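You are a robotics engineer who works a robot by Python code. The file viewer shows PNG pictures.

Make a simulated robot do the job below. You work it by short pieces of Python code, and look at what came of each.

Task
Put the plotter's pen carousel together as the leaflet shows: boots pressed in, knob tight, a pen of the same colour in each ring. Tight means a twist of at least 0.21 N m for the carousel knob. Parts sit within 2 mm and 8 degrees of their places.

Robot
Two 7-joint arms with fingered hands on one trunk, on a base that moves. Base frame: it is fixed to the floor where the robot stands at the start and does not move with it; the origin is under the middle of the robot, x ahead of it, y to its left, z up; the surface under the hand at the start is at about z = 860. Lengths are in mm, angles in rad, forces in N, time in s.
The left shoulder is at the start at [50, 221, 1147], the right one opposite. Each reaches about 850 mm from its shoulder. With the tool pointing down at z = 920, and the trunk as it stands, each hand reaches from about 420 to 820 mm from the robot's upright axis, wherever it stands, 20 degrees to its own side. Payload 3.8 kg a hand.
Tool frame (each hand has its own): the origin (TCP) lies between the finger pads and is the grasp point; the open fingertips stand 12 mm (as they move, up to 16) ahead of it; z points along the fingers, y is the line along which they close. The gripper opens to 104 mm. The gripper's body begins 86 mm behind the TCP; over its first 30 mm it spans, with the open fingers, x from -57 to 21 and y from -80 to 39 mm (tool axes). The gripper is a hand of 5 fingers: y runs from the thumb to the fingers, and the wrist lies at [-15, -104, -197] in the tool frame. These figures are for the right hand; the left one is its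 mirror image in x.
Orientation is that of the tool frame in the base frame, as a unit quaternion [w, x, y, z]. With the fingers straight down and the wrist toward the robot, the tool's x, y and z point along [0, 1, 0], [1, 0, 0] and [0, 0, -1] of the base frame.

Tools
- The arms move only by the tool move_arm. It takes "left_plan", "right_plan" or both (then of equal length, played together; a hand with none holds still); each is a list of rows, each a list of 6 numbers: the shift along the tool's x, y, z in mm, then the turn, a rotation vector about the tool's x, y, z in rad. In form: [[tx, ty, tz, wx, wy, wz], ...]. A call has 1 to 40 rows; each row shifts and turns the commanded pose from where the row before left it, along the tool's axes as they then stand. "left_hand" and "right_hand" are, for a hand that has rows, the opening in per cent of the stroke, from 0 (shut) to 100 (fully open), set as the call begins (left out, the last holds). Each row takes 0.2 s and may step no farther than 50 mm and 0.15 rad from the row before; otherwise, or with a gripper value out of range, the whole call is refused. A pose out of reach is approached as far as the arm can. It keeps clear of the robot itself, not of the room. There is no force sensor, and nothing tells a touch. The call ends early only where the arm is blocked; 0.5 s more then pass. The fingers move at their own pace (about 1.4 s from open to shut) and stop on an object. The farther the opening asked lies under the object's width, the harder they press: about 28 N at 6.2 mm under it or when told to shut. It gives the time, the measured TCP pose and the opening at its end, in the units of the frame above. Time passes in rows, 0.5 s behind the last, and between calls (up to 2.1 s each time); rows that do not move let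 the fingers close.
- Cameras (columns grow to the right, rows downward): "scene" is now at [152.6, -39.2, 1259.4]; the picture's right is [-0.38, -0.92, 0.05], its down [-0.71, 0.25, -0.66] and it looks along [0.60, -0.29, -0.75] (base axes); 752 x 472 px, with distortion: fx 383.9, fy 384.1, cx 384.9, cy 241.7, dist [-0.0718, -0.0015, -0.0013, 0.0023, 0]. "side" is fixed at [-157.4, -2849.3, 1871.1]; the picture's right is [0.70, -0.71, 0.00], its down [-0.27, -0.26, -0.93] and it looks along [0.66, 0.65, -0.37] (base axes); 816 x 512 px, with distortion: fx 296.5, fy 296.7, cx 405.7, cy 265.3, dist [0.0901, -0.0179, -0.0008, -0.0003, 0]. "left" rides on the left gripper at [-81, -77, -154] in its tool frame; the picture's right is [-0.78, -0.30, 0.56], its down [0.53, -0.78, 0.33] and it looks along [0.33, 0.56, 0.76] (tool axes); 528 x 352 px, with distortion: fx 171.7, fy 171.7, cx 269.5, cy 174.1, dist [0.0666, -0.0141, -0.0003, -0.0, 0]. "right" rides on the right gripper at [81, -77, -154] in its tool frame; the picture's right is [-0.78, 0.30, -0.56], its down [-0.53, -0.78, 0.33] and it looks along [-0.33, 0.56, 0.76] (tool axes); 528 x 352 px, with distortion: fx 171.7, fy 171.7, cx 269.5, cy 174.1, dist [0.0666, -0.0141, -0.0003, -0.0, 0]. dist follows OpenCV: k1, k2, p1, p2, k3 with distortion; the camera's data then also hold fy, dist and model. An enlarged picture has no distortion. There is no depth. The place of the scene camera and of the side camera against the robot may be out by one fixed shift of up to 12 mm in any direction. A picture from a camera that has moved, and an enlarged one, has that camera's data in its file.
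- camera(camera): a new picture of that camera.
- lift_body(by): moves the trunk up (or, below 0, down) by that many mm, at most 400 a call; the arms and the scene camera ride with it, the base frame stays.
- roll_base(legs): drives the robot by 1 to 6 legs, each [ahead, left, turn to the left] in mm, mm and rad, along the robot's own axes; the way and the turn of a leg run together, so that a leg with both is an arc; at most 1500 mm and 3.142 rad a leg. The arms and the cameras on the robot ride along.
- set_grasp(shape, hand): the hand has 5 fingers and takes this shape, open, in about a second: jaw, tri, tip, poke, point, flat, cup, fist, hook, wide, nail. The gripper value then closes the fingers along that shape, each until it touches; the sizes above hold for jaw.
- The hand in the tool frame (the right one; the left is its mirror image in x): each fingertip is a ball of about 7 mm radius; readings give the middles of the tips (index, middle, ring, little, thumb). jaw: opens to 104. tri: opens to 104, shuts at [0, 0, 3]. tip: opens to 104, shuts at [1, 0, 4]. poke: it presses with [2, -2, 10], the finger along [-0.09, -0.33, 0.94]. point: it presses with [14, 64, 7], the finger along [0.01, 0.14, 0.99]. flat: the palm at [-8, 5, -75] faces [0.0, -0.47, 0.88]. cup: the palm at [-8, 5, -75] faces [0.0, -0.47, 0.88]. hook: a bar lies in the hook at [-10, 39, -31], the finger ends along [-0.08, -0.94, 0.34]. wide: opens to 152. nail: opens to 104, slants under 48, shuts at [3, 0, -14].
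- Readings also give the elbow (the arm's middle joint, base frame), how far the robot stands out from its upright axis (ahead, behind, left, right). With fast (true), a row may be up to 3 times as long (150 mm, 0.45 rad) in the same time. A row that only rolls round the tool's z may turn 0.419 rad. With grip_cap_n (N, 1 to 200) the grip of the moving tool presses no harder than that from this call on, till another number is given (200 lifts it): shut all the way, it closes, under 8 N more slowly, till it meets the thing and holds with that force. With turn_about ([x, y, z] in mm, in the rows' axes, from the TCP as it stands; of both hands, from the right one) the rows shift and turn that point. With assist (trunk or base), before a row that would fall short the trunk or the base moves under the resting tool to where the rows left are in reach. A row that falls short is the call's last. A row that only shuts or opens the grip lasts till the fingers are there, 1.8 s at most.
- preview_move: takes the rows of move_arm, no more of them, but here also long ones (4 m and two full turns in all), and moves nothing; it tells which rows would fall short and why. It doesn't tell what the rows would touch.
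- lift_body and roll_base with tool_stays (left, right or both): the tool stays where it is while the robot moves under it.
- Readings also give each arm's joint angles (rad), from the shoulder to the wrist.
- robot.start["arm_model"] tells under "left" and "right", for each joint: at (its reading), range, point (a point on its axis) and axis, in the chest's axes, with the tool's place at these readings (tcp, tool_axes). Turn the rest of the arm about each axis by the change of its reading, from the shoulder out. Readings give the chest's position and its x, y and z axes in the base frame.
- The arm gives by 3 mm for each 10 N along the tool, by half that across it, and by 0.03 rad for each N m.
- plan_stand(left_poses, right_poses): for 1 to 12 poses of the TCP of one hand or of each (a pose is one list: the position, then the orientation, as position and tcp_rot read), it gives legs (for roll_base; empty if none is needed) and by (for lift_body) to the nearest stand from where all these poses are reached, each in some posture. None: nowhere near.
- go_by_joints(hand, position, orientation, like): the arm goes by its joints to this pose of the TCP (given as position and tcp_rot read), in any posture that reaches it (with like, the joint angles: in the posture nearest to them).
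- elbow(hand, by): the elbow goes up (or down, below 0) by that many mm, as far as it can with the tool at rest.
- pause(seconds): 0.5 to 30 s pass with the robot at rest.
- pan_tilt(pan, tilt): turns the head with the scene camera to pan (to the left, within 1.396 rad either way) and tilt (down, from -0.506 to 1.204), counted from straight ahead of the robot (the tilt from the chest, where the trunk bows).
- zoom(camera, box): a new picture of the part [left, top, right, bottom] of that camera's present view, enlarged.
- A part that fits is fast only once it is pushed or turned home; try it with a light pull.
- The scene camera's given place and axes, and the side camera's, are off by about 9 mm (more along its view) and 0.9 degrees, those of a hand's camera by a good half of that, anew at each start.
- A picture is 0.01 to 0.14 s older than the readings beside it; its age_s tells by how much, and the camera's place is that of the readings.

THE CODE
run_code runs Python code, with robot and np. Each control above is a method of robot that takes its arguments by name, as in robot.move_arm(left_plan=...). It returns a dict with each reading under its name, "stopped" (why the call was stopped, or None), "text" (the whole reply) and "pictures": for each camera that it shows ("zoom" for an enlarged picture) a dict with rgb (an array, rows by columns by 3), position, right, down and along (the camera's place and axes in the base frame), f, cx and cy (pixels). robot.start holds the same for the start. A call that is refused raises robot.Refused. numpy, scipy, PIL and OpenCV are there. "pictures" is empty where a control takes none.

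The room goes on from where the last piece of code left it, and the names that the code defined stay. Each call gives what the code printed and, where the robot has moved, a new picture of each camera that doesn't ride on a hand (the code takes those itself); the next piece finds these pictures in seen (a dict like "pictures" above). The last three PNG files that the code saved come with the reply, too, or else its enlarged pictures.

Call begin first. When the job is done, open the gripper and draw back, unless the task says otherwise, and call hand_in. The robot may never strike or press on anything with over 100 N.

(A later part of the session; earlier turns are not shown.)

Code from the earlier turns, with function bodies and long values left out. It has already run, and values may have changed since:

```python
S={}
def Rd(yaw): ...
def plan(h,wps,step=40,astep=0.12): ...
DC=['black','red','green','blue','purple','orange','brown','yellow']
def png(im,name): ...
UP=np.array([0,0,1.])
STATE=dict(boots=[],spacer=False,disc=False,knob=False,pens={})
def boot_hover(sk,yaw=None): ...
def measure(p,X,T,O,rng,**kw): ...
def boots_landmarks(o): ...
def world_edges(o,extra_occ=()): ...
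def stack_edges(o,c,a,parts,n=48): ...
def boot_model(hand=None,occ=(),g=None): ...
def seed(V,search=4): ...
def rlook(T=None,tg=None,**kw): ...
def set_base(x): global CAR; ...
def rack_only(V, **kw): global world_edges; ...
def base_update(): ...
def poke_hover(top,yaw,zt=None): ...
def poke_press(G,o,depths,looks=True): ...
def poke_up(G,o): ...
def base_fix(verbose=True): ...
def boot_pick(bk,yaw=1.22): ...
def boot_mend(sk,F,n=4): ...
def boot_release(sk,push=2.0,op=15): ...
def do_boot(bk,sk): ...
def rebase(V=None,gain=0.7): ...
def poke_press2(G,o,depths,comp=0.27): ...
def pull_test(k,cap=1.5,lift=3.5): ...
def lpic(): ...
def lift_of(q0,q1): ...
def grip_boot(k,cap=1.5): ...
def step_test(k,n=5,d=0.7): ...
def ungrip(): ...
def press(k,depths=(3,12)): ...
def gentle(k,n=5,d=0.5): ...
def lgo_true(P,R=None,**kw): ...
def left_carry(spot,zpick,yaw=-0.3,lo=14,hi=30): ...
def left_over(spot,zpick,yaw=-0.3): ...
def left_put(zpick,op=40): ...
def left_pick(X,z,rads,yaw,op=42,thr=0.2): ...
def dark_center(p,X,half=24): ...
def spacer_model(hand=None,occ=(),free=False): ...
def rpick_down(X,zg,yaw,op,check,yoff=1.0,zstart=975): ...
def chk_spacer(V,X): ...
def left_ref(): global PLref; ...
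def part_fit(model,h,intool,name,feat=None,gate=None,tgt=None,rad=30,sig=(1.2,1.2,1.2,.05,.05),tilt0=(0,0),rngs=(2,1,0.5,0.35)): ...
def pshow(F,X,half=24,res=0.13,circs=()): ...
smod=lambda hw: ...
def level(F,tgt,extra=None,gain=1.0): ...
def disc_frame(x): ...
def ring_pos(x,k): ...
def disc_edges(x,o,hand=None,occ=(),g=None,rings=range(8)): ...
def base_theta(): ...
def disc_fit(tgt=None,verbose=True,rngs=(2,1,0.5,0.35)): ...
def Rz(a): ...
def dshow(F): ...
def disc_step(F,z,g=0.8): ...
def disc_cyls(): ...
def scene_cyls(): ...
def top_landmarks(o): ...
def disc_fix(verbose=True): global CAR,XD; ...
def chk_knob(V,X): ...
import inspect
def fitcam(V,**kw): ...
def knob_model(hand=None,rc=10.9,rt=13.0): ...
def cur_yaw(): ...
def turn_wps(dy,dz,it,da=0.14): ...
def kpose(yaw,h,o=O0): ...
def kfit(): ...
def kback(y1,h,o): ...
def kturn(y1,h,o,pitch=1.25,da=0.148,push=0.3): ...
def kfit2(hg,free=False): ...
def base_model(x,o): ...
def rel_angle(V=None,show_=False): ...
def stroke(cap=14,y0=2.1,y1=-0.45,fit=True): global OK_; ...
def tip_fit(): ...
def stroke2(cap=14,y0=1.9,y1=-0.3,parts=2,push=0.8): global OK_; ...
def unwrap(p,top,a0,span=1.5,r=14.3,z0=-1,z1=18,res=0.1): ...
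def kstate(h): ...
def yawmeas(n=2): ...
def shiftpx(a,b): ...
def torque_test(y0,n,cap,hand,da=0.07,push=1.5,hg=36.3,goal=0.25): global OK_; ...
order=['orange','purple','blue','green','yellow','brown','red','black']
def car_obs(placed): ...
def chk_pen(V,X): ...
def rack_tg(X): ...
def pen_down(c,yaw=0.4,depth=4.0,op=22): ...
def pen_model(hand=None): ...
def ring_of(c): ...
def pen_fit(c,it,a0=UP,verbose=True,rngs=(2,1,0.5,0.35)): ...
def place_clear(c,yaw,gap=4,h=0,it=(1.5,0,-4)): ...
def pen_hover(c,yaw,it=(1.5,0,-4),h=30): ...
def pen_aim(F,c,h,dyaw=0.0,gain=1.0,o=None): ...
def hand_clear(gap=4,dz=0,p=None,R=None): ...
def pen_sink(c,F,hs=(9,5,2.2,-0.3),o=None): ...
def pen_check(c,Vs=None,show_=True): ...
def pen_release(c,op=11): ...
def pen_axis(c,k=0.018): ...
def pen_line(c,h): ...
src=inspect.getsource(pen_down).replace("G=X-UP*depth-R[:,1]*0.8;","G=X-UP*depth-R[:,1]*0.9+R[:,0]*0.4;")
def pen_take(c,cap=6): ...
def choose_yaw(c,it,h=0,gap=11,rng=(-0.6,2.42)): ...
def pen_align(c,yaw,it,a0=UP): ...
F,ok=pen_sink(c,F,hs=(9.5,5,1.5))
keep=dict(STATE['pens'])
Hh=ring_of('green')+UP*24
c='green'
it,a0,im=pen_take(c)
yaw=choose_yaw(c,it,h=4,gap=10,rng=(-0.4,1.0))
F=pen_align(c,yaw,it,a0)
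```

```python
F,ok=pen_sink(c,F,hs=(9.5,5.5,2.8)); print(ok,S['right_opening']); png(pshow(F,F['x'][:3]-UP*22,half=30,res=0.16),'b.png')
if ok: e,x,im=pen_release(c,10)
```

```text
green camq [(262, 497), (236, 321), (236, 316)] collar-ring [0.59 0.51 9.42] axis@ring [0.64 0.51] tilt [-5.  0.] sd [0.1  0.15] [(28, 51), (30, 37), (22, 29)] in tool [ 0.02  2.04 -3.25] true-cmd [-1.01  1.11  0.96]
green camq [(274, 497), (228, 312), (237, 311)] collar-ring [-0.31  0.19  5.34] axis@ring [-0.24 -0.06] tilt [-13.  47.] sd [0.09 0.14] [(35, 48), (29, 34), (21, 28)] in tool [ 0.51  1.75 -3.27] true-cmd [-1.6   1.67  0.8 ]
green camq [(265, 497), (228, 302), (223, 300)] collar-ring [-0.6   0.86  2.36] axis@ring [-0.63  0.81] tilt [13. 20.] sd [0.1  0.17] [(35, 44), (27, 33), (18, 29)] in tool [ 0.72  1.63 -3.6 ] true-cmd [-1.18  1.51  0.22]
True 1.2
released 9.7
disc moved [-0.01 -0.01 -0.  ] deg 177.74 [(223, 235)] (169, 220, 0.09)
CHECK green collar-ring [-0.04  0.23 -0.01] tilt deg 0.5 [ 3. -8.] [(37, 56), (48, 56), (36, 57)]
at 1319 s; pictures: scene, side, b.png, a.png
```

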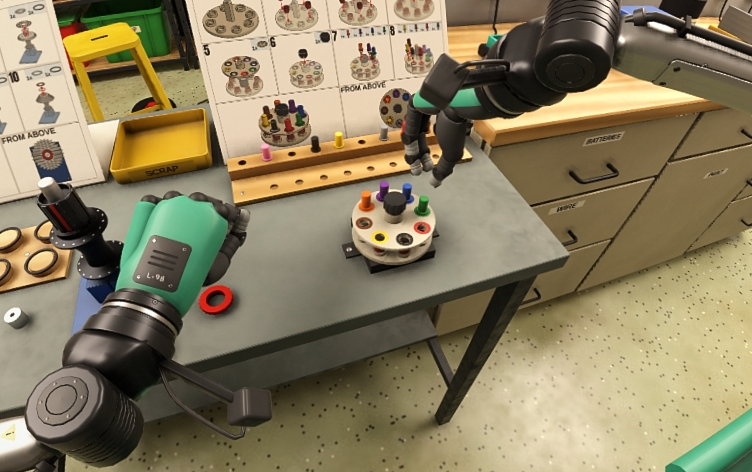

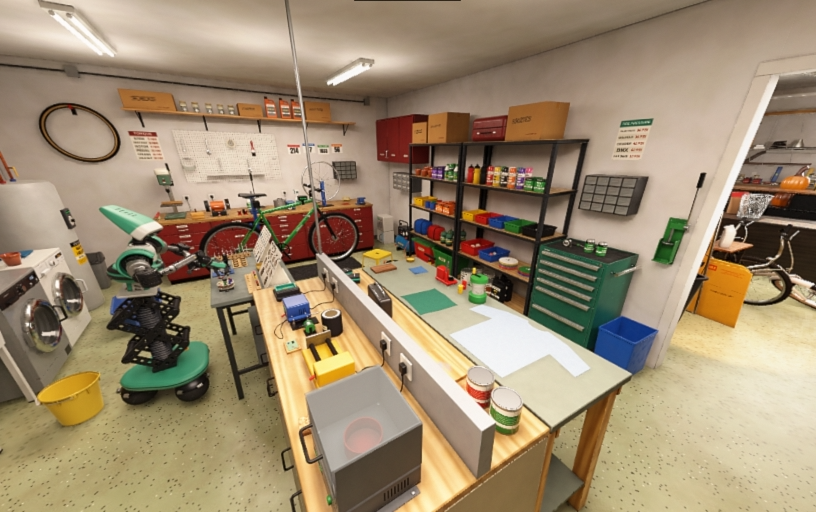

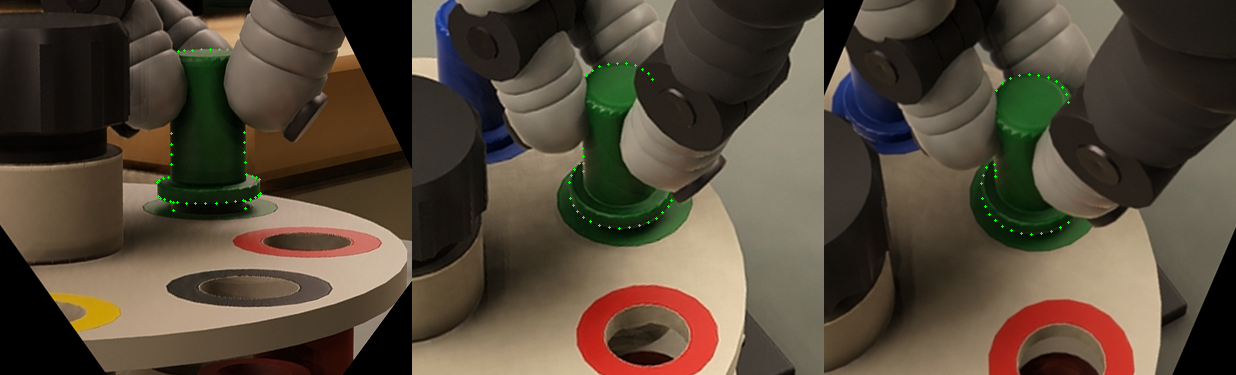

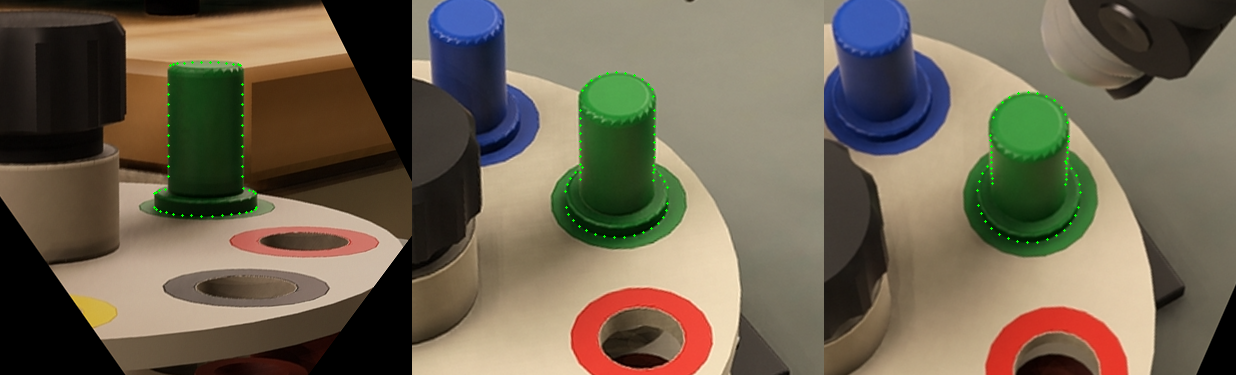

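```python
rebase(); c='yellow'
V,G=pen_down(c,depth=3.6); it,a0,im=pen_take(c); png(im,'b.png')
assert abs(it[0])<3.5 and S['right_opening']>0.5
yaw=choose_yaw(c,it,h=2,gap=10); F=pen_align(c,yaw,it,a0)
```

```text
rebase [ 0.67  1.08 -0.29] (322, 424, 0.09)
42 (196, 273, 0.11) pen [-0.09 -0.17  0.  ] (34, 49) off [-3.69  1.25  0.9 ]
26 (198, 269, 0.11) pen [-0.06 -0.13  0.  ] (37, 49) off [-4.58  0.77  0.6 ]
17 (188, 262, 0.1) pen [-0.04 -0.11  0.  ] (36, 49) off [-2.82  0.64  0.42]
at pen [ 0.34 -0.91  0.17] (190, 249, 0.11) pen [-0.08 -0.15  0.  ] (35, 47)
opening 1.2 [[9.9, 10.5, 4.5], [-9.3, 8.1, 3.6]] [-0.5, -8.6, 3.2]
opening 2.6 [[8.6, 9.1, 4.0], [-9.5, 6.9, 3.1]] [-0.5, -8.6, 3.2]
held [ 0.48  2.21 -4.04] [-11.  18.] [(21, 25)]
yellow [(1.05, (12.2, 'disc:i3.0')), (1.1, (12.2, 'disc:i3.0')), (2.4, (-7.2, 'knob:t2.3')), (-0.25, (-8.5, 'knob:m1.9'))]
disc moved [-0.01  0.06 -0.  ] deg 177.75 [(166, 188)] (84, 151, 0.08)
opening 0.8
yellow camq [(271, 524), (203, 259), (209, 289)] collar-ring [-0.77 -0.73 29.73] axis@ring [-0.98 -2.21] tilt [ 7. 50.] sd [0.09 0.1 ] [(44, 64), (37, 46), (27, 32)] in tool [ 0.66  2.95 -3.05] true-cmd [-2.43  0.16  1.87]
clear at 4 (12.0, 'knob:m3.0') (13.3, 'knob:t2.4')
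yellow camq [(304, 524), (214, 261), (211, 287)] collar-ring [ 0.94 -0.12 24.88] axis@ring [ 0.35 -0.59] tilt [24. 19.] sd [0.09 0.1 ] [(35, 63), (33, 48), (27, 32)] in tool [ 0.49  3.04 -2.96] true-cmd [-1.57  0.02  1.84]
yellow camq [(281, 503), (189, 243), (194, 276)] collar-ring [ 0.3   0.69 14.12] axis@ring [0.14 0.48] tilt [11. 15.] sd [0.09 0.1 ] [(32, 61), (29, 44), (26, 31)] in tool [ 0.54  3.01 -2.96] true-cmd [-1.4   0.72  1.95]
at 1335 s; pictures: scene, side, b.png, a.png
```

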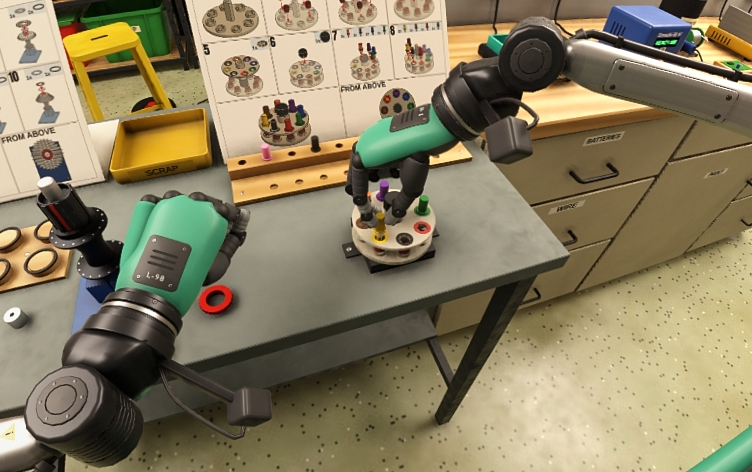

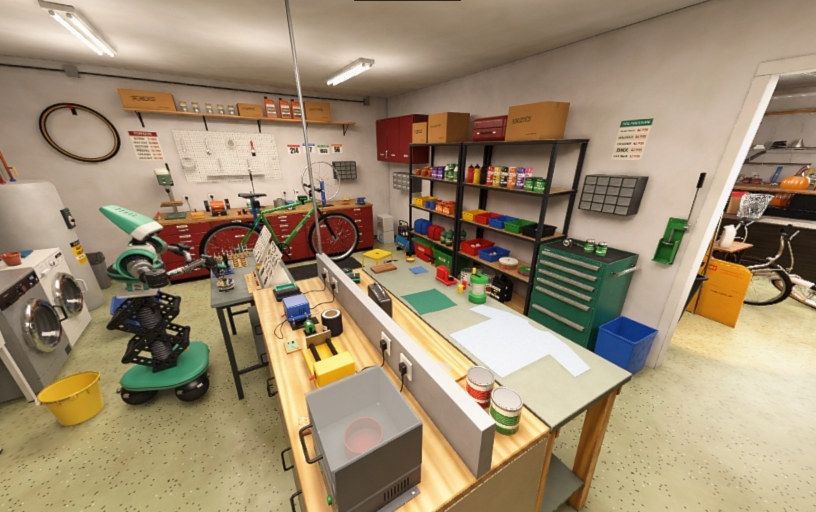

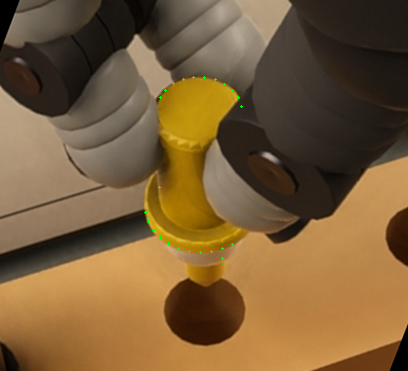

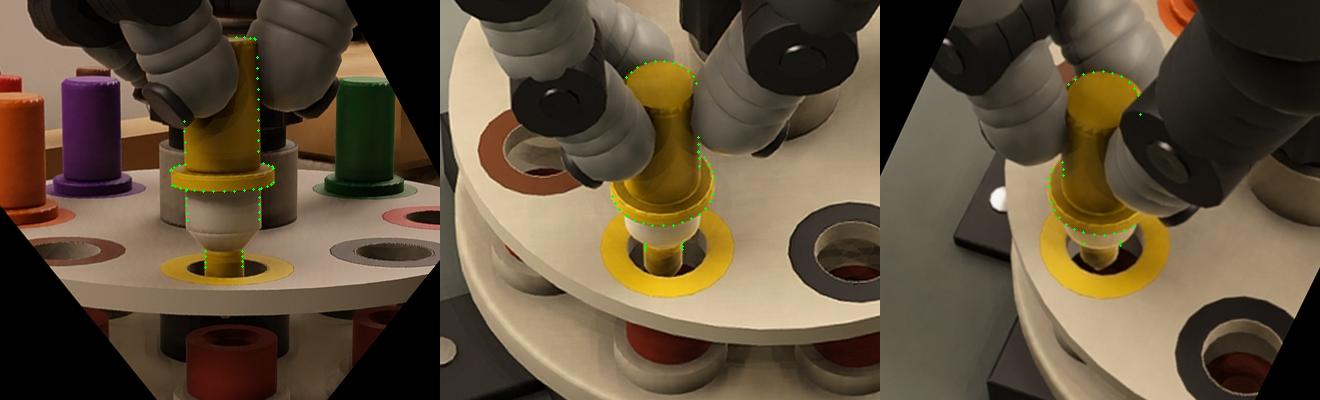

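```python
F,ok=pen_sink(c,F,hs=(9.5,5.5,1.5)); print(ok,S['right_opening']); png(pshow(F,F['x'][:3]-UP*26,half=30,res=0.16),'b.png')
if ok: e,x,im=pen_release(c,11)
```

```text
yellow camq [(270, 492), (164, 228), (187, 258)] collar-ring [ 0.02 -0.26  9.94] axis@ring [ 0.16 -0.52] tilt [-14.  27.] sd [0.08 0.09] [(36, 53), (26, 37), (27, 27)] in tool [ 0.44  2.99 -3.15] true-cmd [-2.09  0.6   2.17]
yellow camq [(246, 438), (154, 216), (173, 239)] collar-ring [-0.25  0.11  4.53] axis@ring [-0.16  0.01] tilt [-19.  22.] sd [0.09 0.11] [(37, 56), (19, 34), (19, 25)] in tool [ 0.35  2.96 -3.08] true-cmd [-2.44  0.9   1.01]
yellow camq [(217, 394), (145, 209), (164, 235)] collar-ring [-0.04 -0.12  0.98] axis@ring [-0.05 -0.11] tilt [ 4. -5.] sd [0.08 0.11] [(42, 55), (26, 34), (19, 25)] in tool [ 0.17  2.64 -2.94] true-cmd [-1.66  0.46  1.62]
True 0.1
released 11.1
disc moved [-0.08 -0.04 -0.  ] deg 177.68 [(193, 206)] (85, 111, 0.08)
CHECK yellow collar-ring [-0.39 -0.38 -0.09] tilt deg 1.0 [ 0. 18.] [(49, 68), (43, 57), (37, 56)]
at 1343 s; pictures: scene, side, b.png, a.png
```

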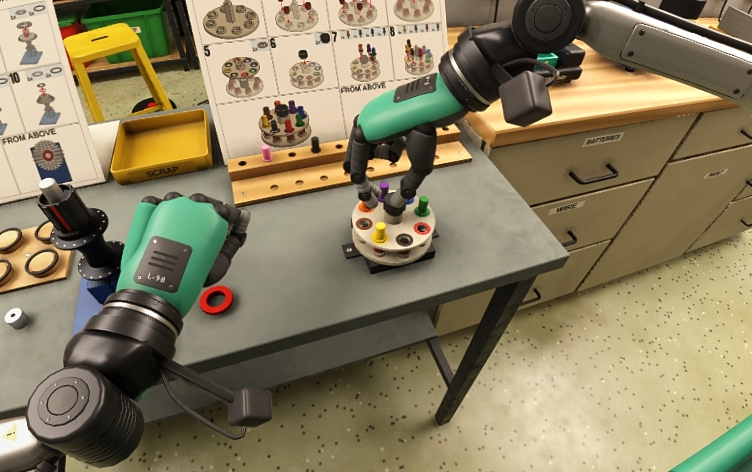

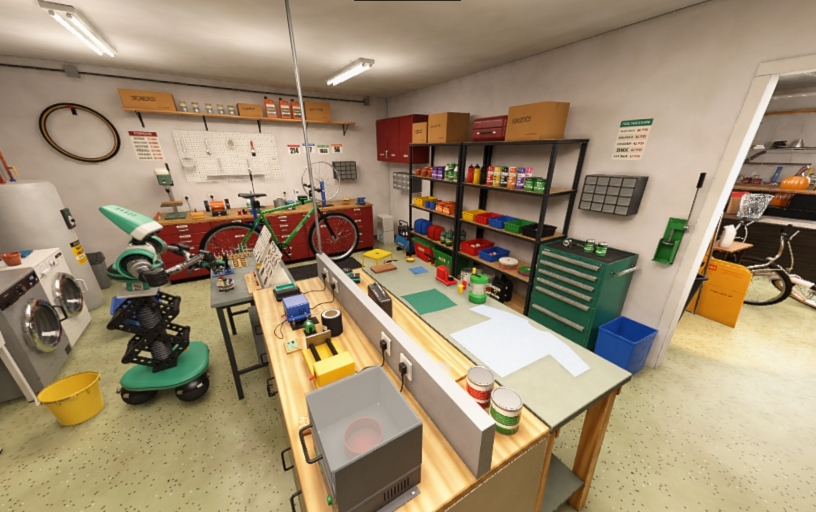

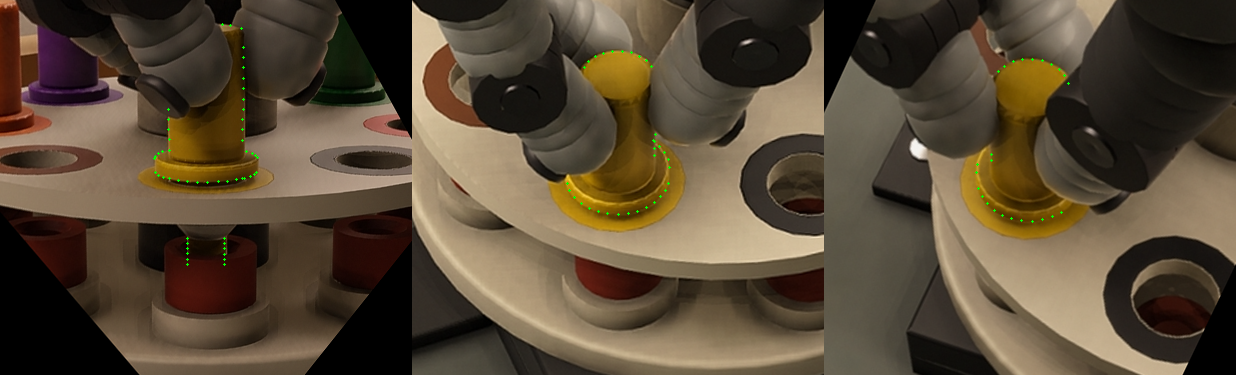

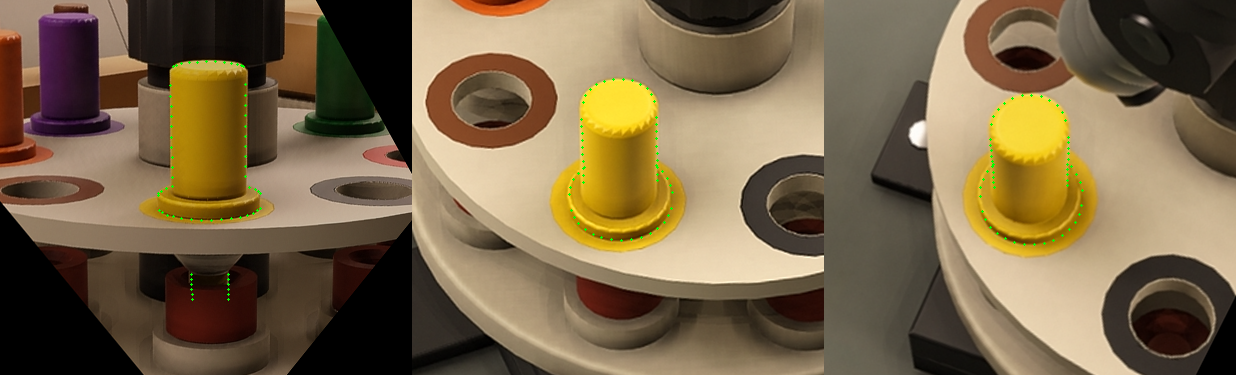

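```python
src=src.replace("+R[:,0]*0.4;","+R[:,0]*0.9;"); exec(src)
rebase(); c='brown'
V,G=pen_down(c,depth=3.6); it,a0,im=pen_take(c); png(im,'b.png')
assert abs(it[0])<3.5
yaw=choose_yaw(c,it,h=4,gap=10)
```

```text
rebase [-0.83 -0.22  1.08] (260, 354, 0.09)
42 (94, 148, 0.12) pen [0.04 0.01 0.  ] (35, 49) off [-0.83  0.88 -0.76]
26 (100, 146, 0.11) pen [0.01 0.02 0.  ] (40, 49) off [-1.97  0.87 -0.33]
17 (107, 201, 0.17) pen [0.07 0.05 0.  ] (36, 47) off [-1.4   0.66 -1.25]
at pen [-0.55 -0.66  0.4 ] (108, 144, 0.1) pen [ 0.02 -0.01 -0.  ] (39, 45)
opening 3.3 [[9.3, 6.8, 4.2], [-8.4, 8.3, 4.2]] [-0.4, -11.4, 3.1]
opening 4.5 [[9.3, 6.8, 4.2], [-8.4, 8.3, 4.2]] [-0.4, -11.4, 3.1]
held [-1.05  0.06 -4.02] [-5.  8.] [(28, 38)]
brown [(2.3, (3.8, 'orange:t2.7')), (0.85, (3.4, 'knob:t2.3')), (-0.6, (2.0, 'orange:m2.1')), (0.4, (0.8, 'yellow:t2.7'))]
at 1352 s; pictures: scene, side, b.png
```

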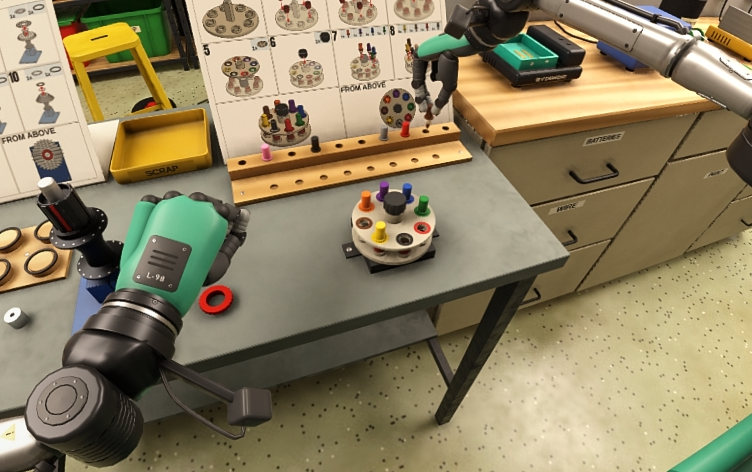

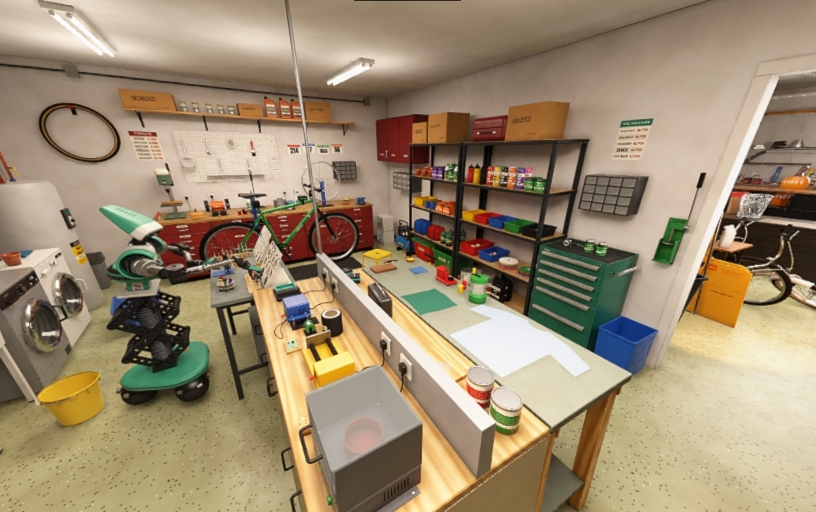

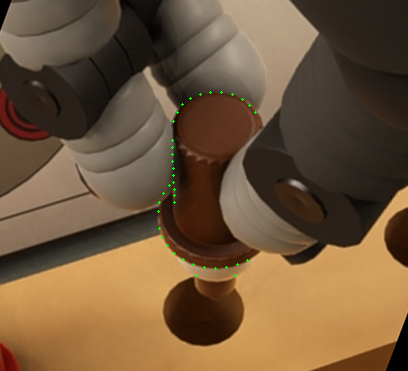

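```python
F=pen_align(c,0.85,it,a0)
```

```text
disc moved [-0.18  0.   -0.  ] deg 177.60 [(178, 214)] (76, 104, 0.07)
opening 6.3
brown camq [(291, 506), (258, 370), (243, 340)] collar-ring [ 1.37  1.85 29.02] axis@ring [1.22 2.77] tilt [  5. -31.] sd [0.11 0.09] [(46, 60), (38, 43), (32, 38)] in tool [-1.42  0.34 -3.77] true-cmd [-0.68  1.59  0.47]
clear at 4 (4.5, 'knob:t2.3') (3.7, 'knob:t2.4')
brown camq [(280, 506), (246, 347), (233, 332)] collar-ring [ 0.12 -1.17 25.17] axis@ring [-0.18 -1.61] tilt [12. 18.] sd [0.1  0.09] [(38, 59), (34, 42), (31, 36)] in tool [-1.34  0.48 -3.87] true-cmd [-0.95  0.67  0.5 ]
brown camq [(282, 477), (229, 329), (223, 318)] collar-ring [ 0.04 -0.42 14.51] axis@ring [-0.03 -0.87] tilt [ 5. 31.] sd [0.12 0.11] [(32, 55), (30, 39), (28, 34)] in tool [-1.31  0.35 -3.75] true-cmd [-1.05  0.85  1.12]
at 1360 s; pictures: scene, side, a.png
```

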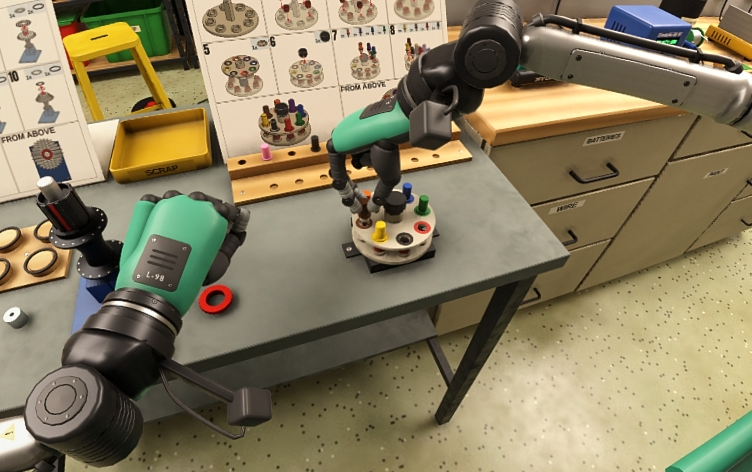

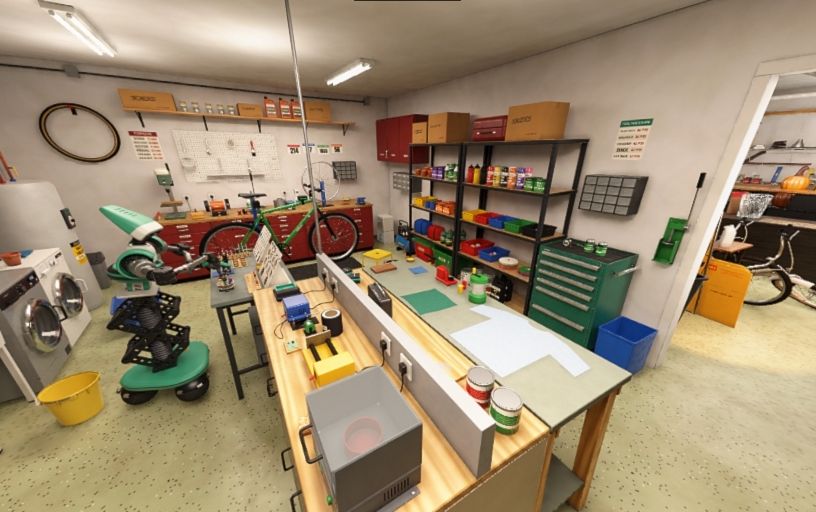

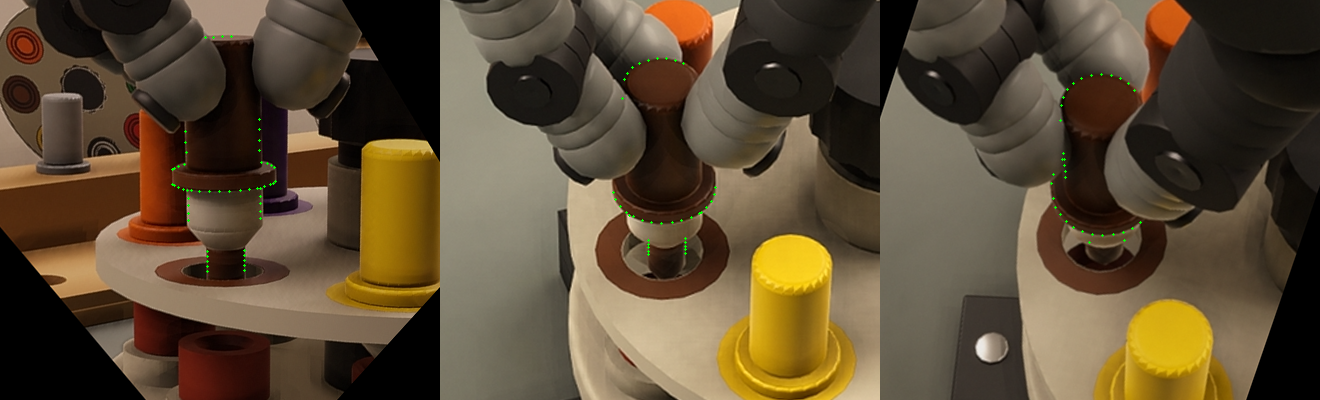

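```python
F,ok=pen_sink(c,F,hs=(9.5,5.5,3.0)); print(ok,S['right_opening']); png(pshow(F,F['x'][:3]-UP*22,half=30,res=0.16),'b.png')
if ok: e,x,im=pen_release(c,11)
```

```text
brown camq [(261, 422), (228, 332), (221, 316)] collar-ring [-0.12  0.91  9.06] axis@ring [-0.01  0.55] tilt [-12.  40.] sd [0.12 0.11] [(34, 46), (23, 28), (24, 32)] in tool [-0.99  0.17 -3.97] true-cmd [-1.13  2.02  0.27]
brown camq [(231, 404), (208, 321), (208, 308)] collar-ring [-0.33 -0.41  4.88] axis@ring [-0.21 -0.62] tilt [-24.  44.] sd [0.1  0.11] [(37, 47), (22, 27), (23, 31)] in tool [-1.16  0.28 -3.73] true-cmd [-1.76  1.2   0.15]
brown camq [(223, 388), (202, 320), (207, 312)] collar-ring [-0.3   0.01  2.79] axis@ring [-0.29 -0.06] tilt [-3. 24.] sd [0.1 0.1] [(38, 51), (19, 27), (18, 33)] in tool [-1.35  0.1  -3.95] true-cmd [-1.23  1.43  0.37]
True 5.6
released 11.8
disc moved [-0.08 -0.06 -0.  ] deg 177.92 [(189, 215)] (75, 98, 0.06)
CHECK brown collar-ring [-0.02  0.05 -0.14] tilt deg 0.8 [ 2. 14.] [(42, 68), (41, 56), (39, 56)]
at 1367 s; pictures: scene, side, b.png, a.png
```

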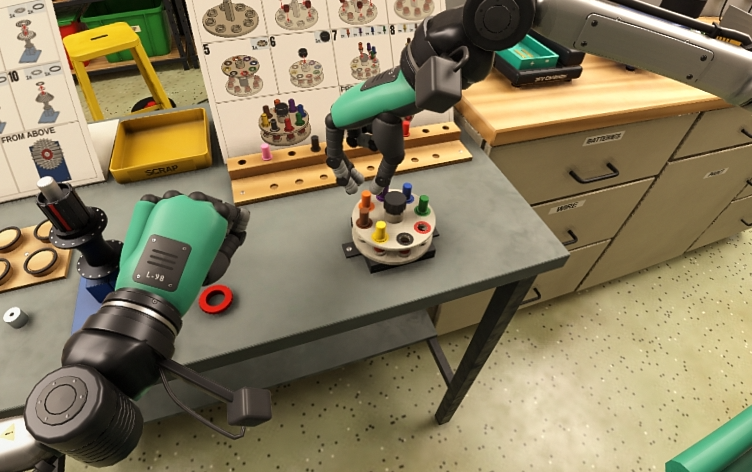

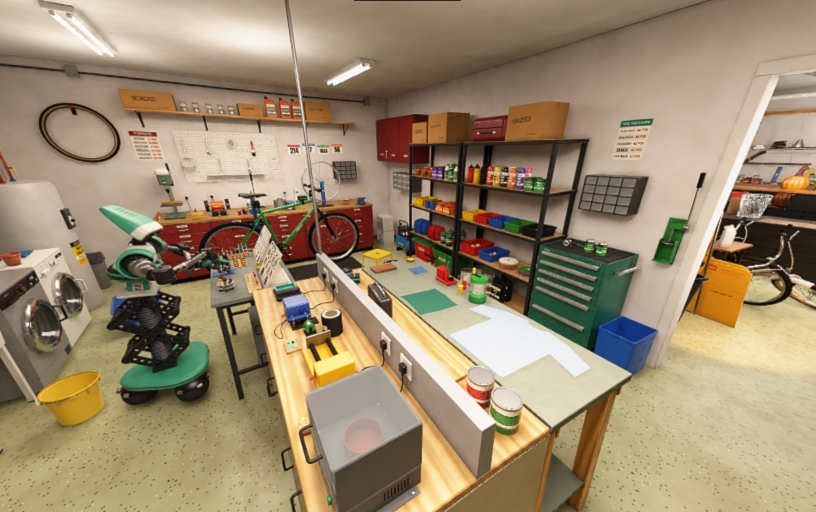

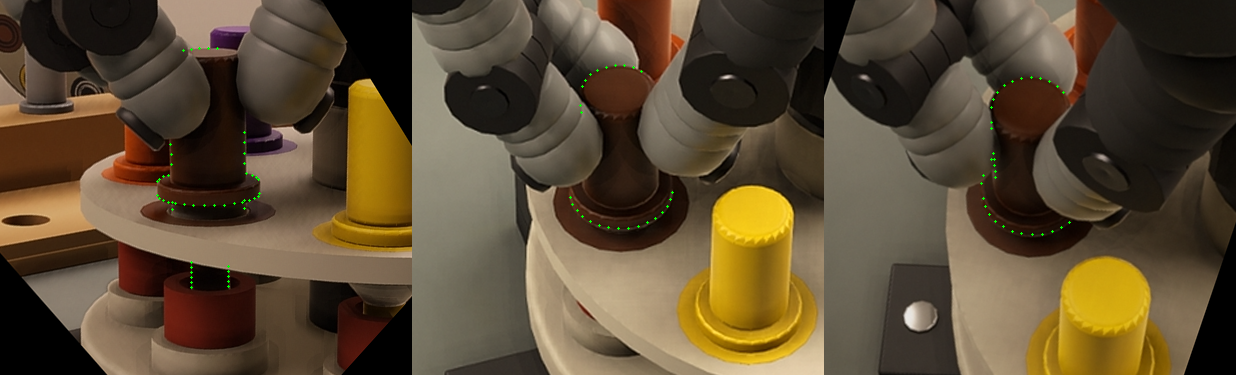

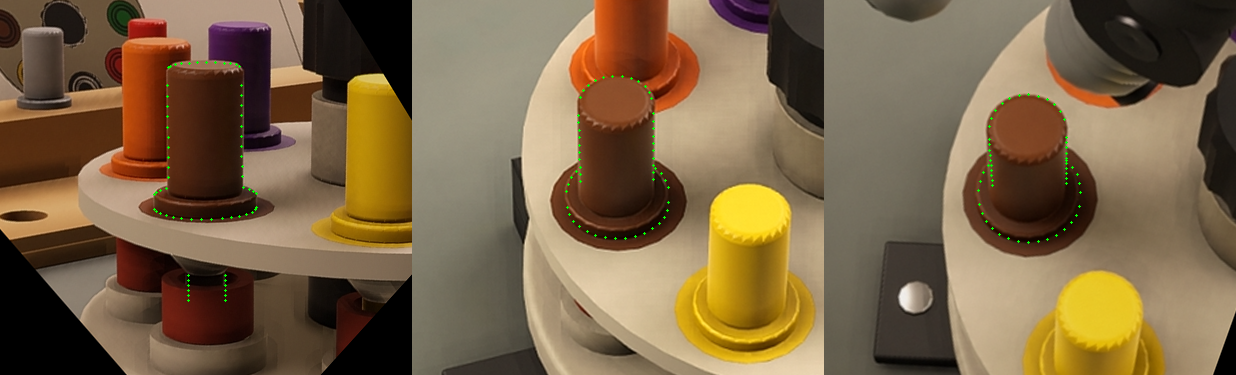

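```python
rebase(); c='red'
V,G=pen_down(c,depth=3.6); it,a0,im=pen_take(c); png(im,'b.png')
assert abs(it[0])<3.5
yaw=choose_yaw(c,it,h=3,gap=10); F=pen_align(c,yaw,it,a0)
```

```text
rebase [-0.17  0.11 -1.14] (259, 385, 0.1)
42 (67, 98, 0.13) pen [-0.02 -0.01  0.  ] (42, 49) off [-2.48  1.63 -1.81]
26 (66, 98, 0.15) pen [-0.02  0.04  0.  ] (37, 49) off [-2.96  1.28  0.22]
17 (60, 86, 0.12) pen [-0.02 -0.05  0.  ] (39, 49) off [-1.17  0.61 -1.64]
at pen [ 1.1  -0.56  0.3 ] (93, 176, 0.18) pen [-0.02 -0.05 -0.  ] (37, 45)
at pen [ 0.48 -0.17 -0.06]
opening 2.0 [[9.8, 7.7, 3.7], [-9.4, 7.7, 5.3]] [1.2, -10.2, 3.4]
opening 2.0 [[9.8, 7.7, 3.7], [-9.4, 7.7, 5.3]] [-0.3, -11.6, 3.3]
held [ 0.37 -0.63 -3.87] [-23.  -1.] [(30, 37)]
red [(2.0, (6.5, 'knob:m2.7')), (-0.55, (1.4, 'green:m2.1')), (0.0, (-4.8, 'green:m2.4')), (0.55, (-5.3, 'knob:i2.0'))]
disc moved [ 0.02  0.02 -0.  ] deg 178.08 [(164, 196)] (88, 118, 0.08)
opening 2.6
red camq [(268, 442), (253, 376), (158, 276)] collar-ring [ 0.41  1.64 27.5 ] axis@ring [0.4  0.99] tilt [ 0. 24.] sd [0.08 0.09] [(43, 60), (25, 29), (31, 38)] in tool [-1.17  0.99 -2.33] true-cmd [-1.83  0.42  0.23]
clear at 4 (8.0, 'knob:m2.7') (8.1, 'knob:m2.9')
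red camq [(273, 442), (244, 372), (154, 252)] collar-ring [ 1.22  0.64 25.25] axis@ring [1.65 0.01] tilt [-17.  25.] sd [0.09 0.09] [(37, 60), (25, 28), (34, 41)] in tool [-1.24  1.01 -2.41] true-cmd [-0.62  1.15  0.39]
red camq [(268, 441), (230, 346), (150, 227)] collar-ring [-0.87  0.62 13.35] axis@ring [-0.6   0.36] tilt [-20.  19.] sd [0.08 0.1 ] [(35, 53), (19, 20), (24, 36)] in tool [-1.    0.99 -2.56] true-cmd [-1.39  1.9  -0.4 ]
at 1384 s; pictures: scene, side, b.png, a.png
```

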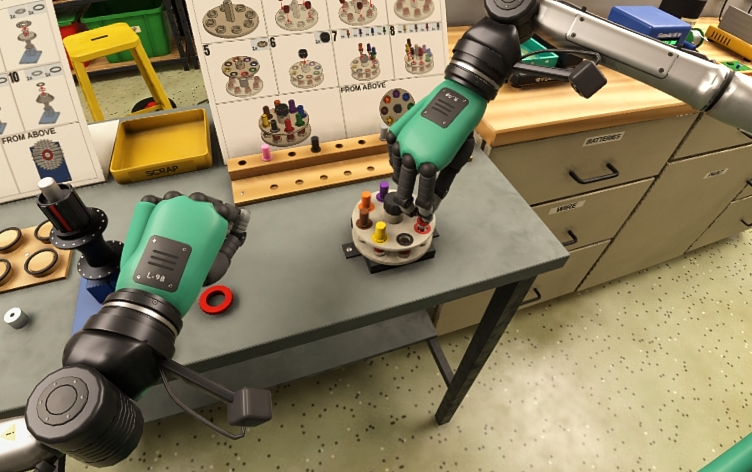

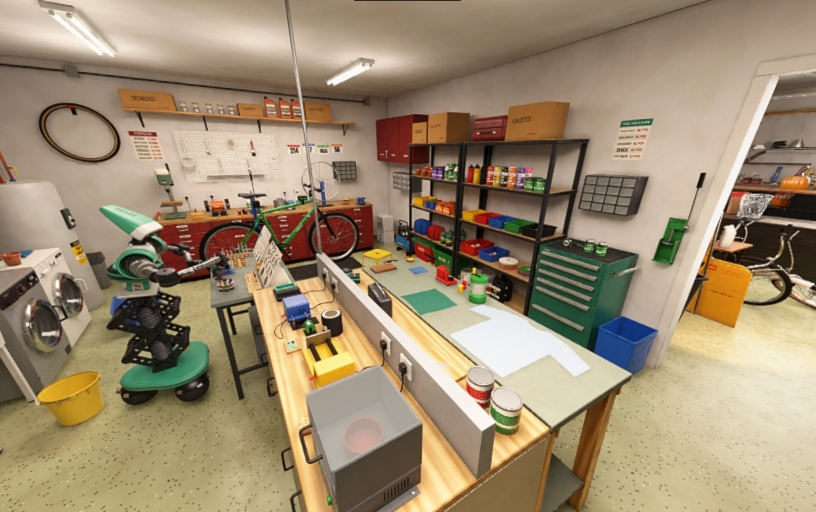

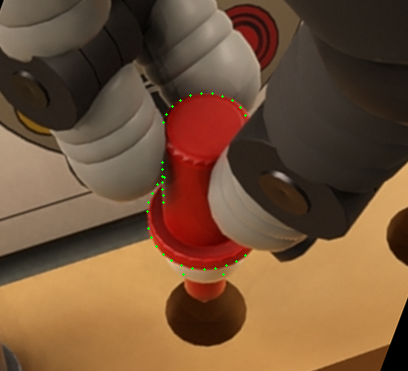

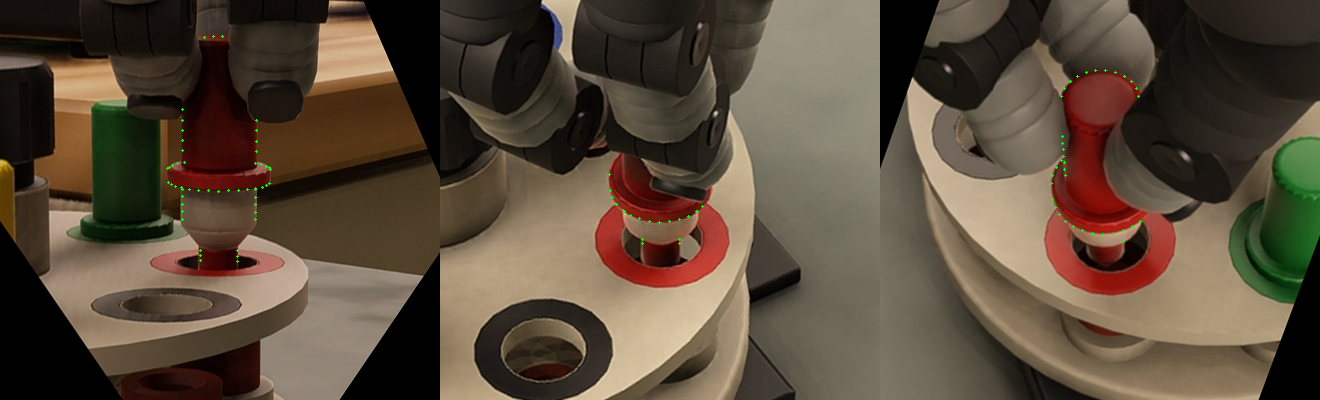

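```python
F,ok=pen_sink(c,F,hs=(9.5,5.5,2.0)); print(ok,S['right_opening']); png(pshow(F,F['x'][:3]-UP*22,half=30,res=0.16),'b.png')
if ok: e,x,im=pen_release(c,11)
```

```text
red camq [(254, 439), (223, 341), (119, 192)] collar-ring [-0.25 -0.6  10.05] axis@ring [ 0.04 -0.86] tilt [-28.  25.] sd [0.1  0.11] [(36, 47), (14, 17), (26, 35)] in tool [-1.13  1.14 -2.37] true-cmd [-1.63  1.09  0.56]
red camq [(259, 436), (225, 335), (128, 180)] collar-ring [-0.3  -1.07  5.37] axis@ring [-0.06 -1.16] tilt [-43.  16.] sd [0.1 0.1] [(31, 45), (14, 17), (21, 36)] in tool [-1.23  1.2  -2.19] true-cmd [-2.27  0.14  0.26]
red camq [(254, 433), (223, 334), (100, 146)] collar-ring [-0.12 -1.05  1.14] axis@ring [-0.1  -1.05] tilt [-14.   5.] sd [0.11 0.1 ] [(29, 40), (12, 15), (29, 34)] in tool [-1.19  0.99 -2.35] true-cmd [-1.51  0.16 -0.61]
True 3.1
released 9.6
disc moved [ 0.12  0.   -0.  ] deg 178.08 [(181, 203)] (120, 147, 0.08)
CHECK red collar-ring [-0.07 -0.8   0.16] tilt deg 0.5 [-1.  8.] [(42, 60), (40, 56), (45, 56)]
at 1395 s; pictures: scene, side, b.png, a.png
```

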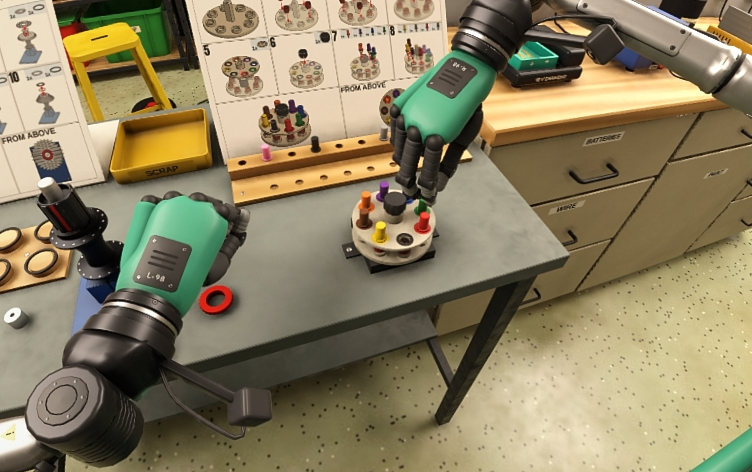

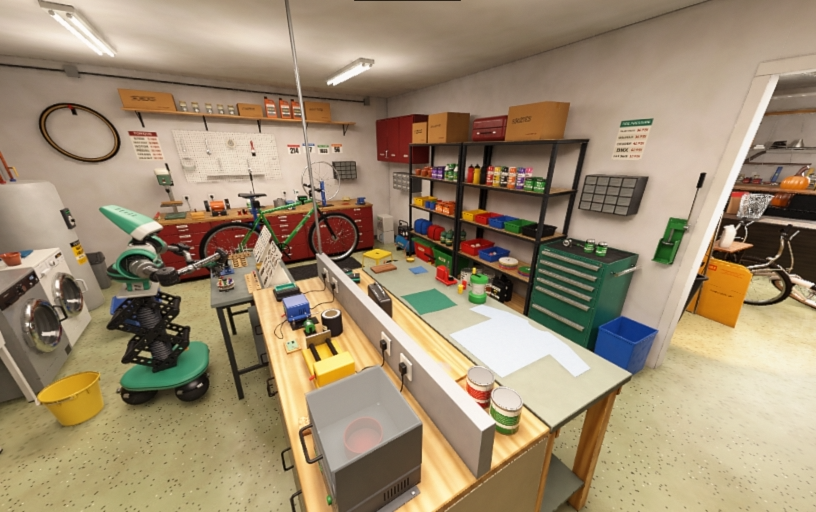

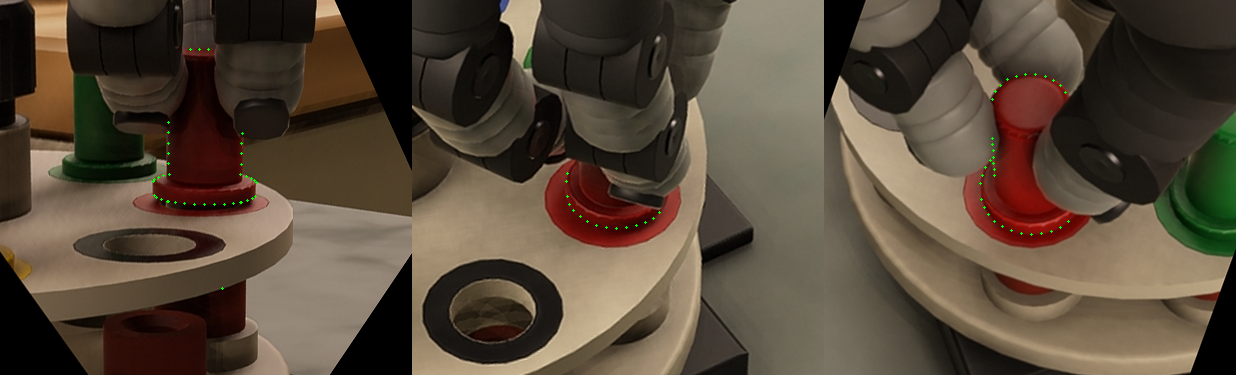

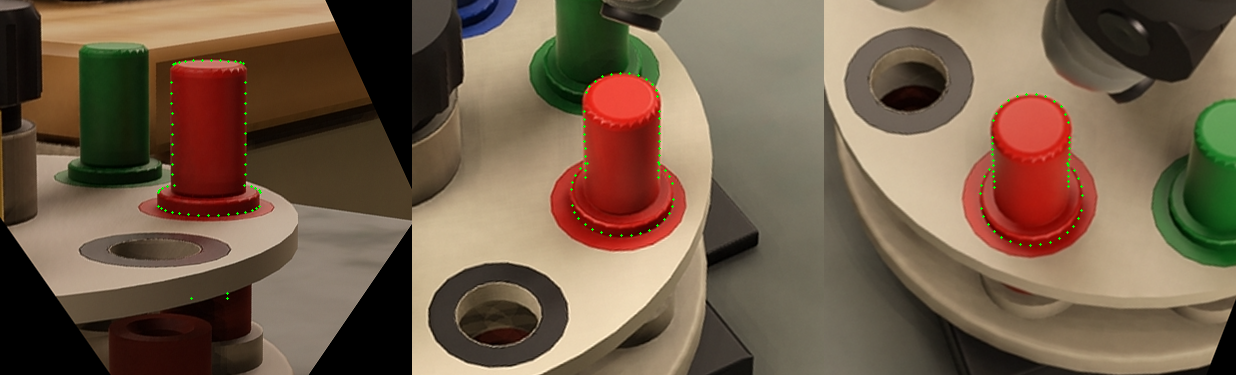

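```python
rebase(); c='black'
V,G=pen_down(c,depth=3.6); it,a0,im=pen_take(c); png(im,'b.png')
assert abs(it[0])<3.5
yaw=choose_yaw(c,it,h=4,gap=10,rng=(-0.6,2.5))
```

```text
rebase [-0.67 -0.38 -0.6 ] (184, 316, 0.15)
42 (96, 148, 0.12) pen [ 0.   -0.05 -0.  ] (36, 49) off [-1.39  0.18  0.53]
26 (98, 148, 0.12) pen [-0.04 -0.07 -0.  ] (36, 49) off [-1.48  0.82 -0.44]
17 (98, 136, 0.1) pen [ 0.02 -0.07 -0.  ] (38, 47) off [-1.25  1.1   0.33]
at pen [0.35 0.93 0.69] (90, 138, 0.11) pen [ 0.02 -0.08 -0.  ] (34, 44)
at pen [-0.01 -0.28  0.03]
opening 2.5 [[10.1, 7.1, 4.3], [-9.0, 9.6, 3.8]] [0.5, -9.0, 2.5]
opening 2.5 [[10.1, 7.1, 4.3], [-9.0, 9.6, 3.8]] [0.5, -9.0, 2.5]
held [-1.12  2.47 -4.1 ] [41.  8.] [(23, 27)]
black [(0.95, (2.5, 'knob:m2.0')), (2.45, (2.2, 'knob:t2.3')), (1.8, (-0.6, 'yellow:m2.3')), (-0.3, (-2.8, 'knob:i2.0'))]
at 1407 s; pictures: scene, side, b.png
```

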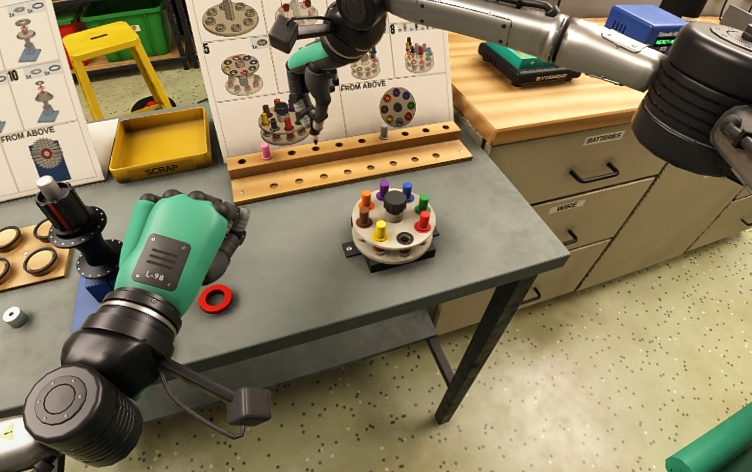

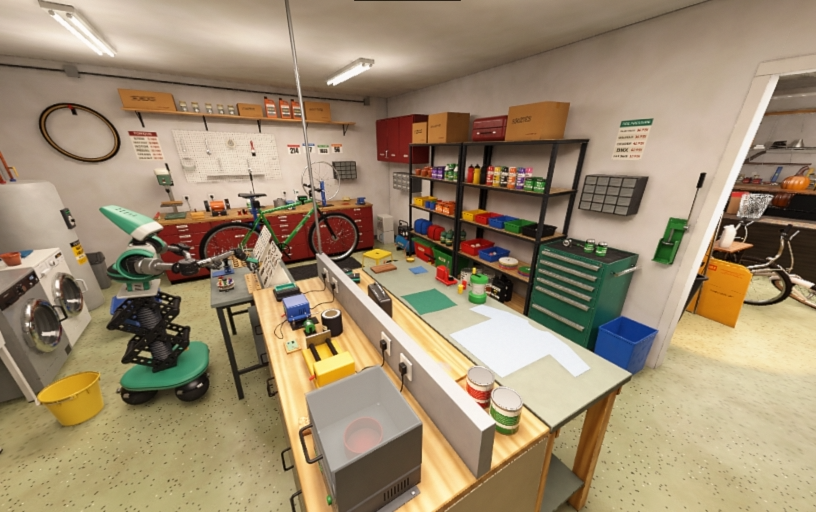

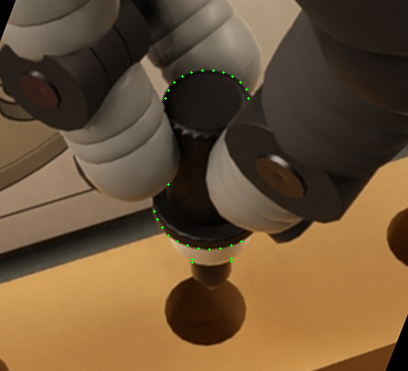

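```python
F=pen_align(c,0.95,it,a0)
for h in (6,5,4):
    p=pen_line(c,h)-F['o']; print(h,hand_clear(4,0,p),hand_clear(9,0,p))
```

```text
disc moved [-0.12 -0.04 -0.  ] deg 177.99 [(158, 184)] (32, 52, 0.13)
opening 2.6
black camq [(250, 463), (239, 386), (154, 221)] collar-ring [ 0.48  0.22 30.08] axis@ring [ 0.05 -0.94] tilt [14. 39.] sd [0.1 0.1] [(35, 54), (36, 37), (25, 27)] in tool [-0.92  2.29 -4.2 ] true-cmd [-0.66  1.59  1.16]
clear at 4 (2.9, 'knob:m2.0') (3.0, 'knob:m2.0')
black camq [(234, 463), (238, 372), (134, 197)] collar-ring [ 0.4  -0.16 24.19] axis@ring [ 0.53 -0.75] tilt [-5. 24.] sd [0.1  0.09] [(34, 54), (32, 37), (25, 27)] in tool [-0.86  2.34 -4.17] true-cmd [-0.38  1.28  0.41]
black camq [(224, 451), (216, 346), (109, 152)] collar-ring [-0.39  0.07 14.48] axis@ring [-0.44 -0.23] tilt [ 3. 21.] sd [0.1 0.1] [(36, 52), (28, 37), (23, 27)] in tool [-1.1   2.52 -4.04] true-cmd [-0.94  1.34  1.01]
6 (2.9, 'knob:m2.0') (3.0, 'knob:m2.0')
5 (2.9, 'knob:m2.0') (2.9, 'knob:m2.0')
4 (2.9, 'knob:m2.0') (2.9, 'knob:m2.0')
at 1413 s; pictures: scene, side, a.png
```

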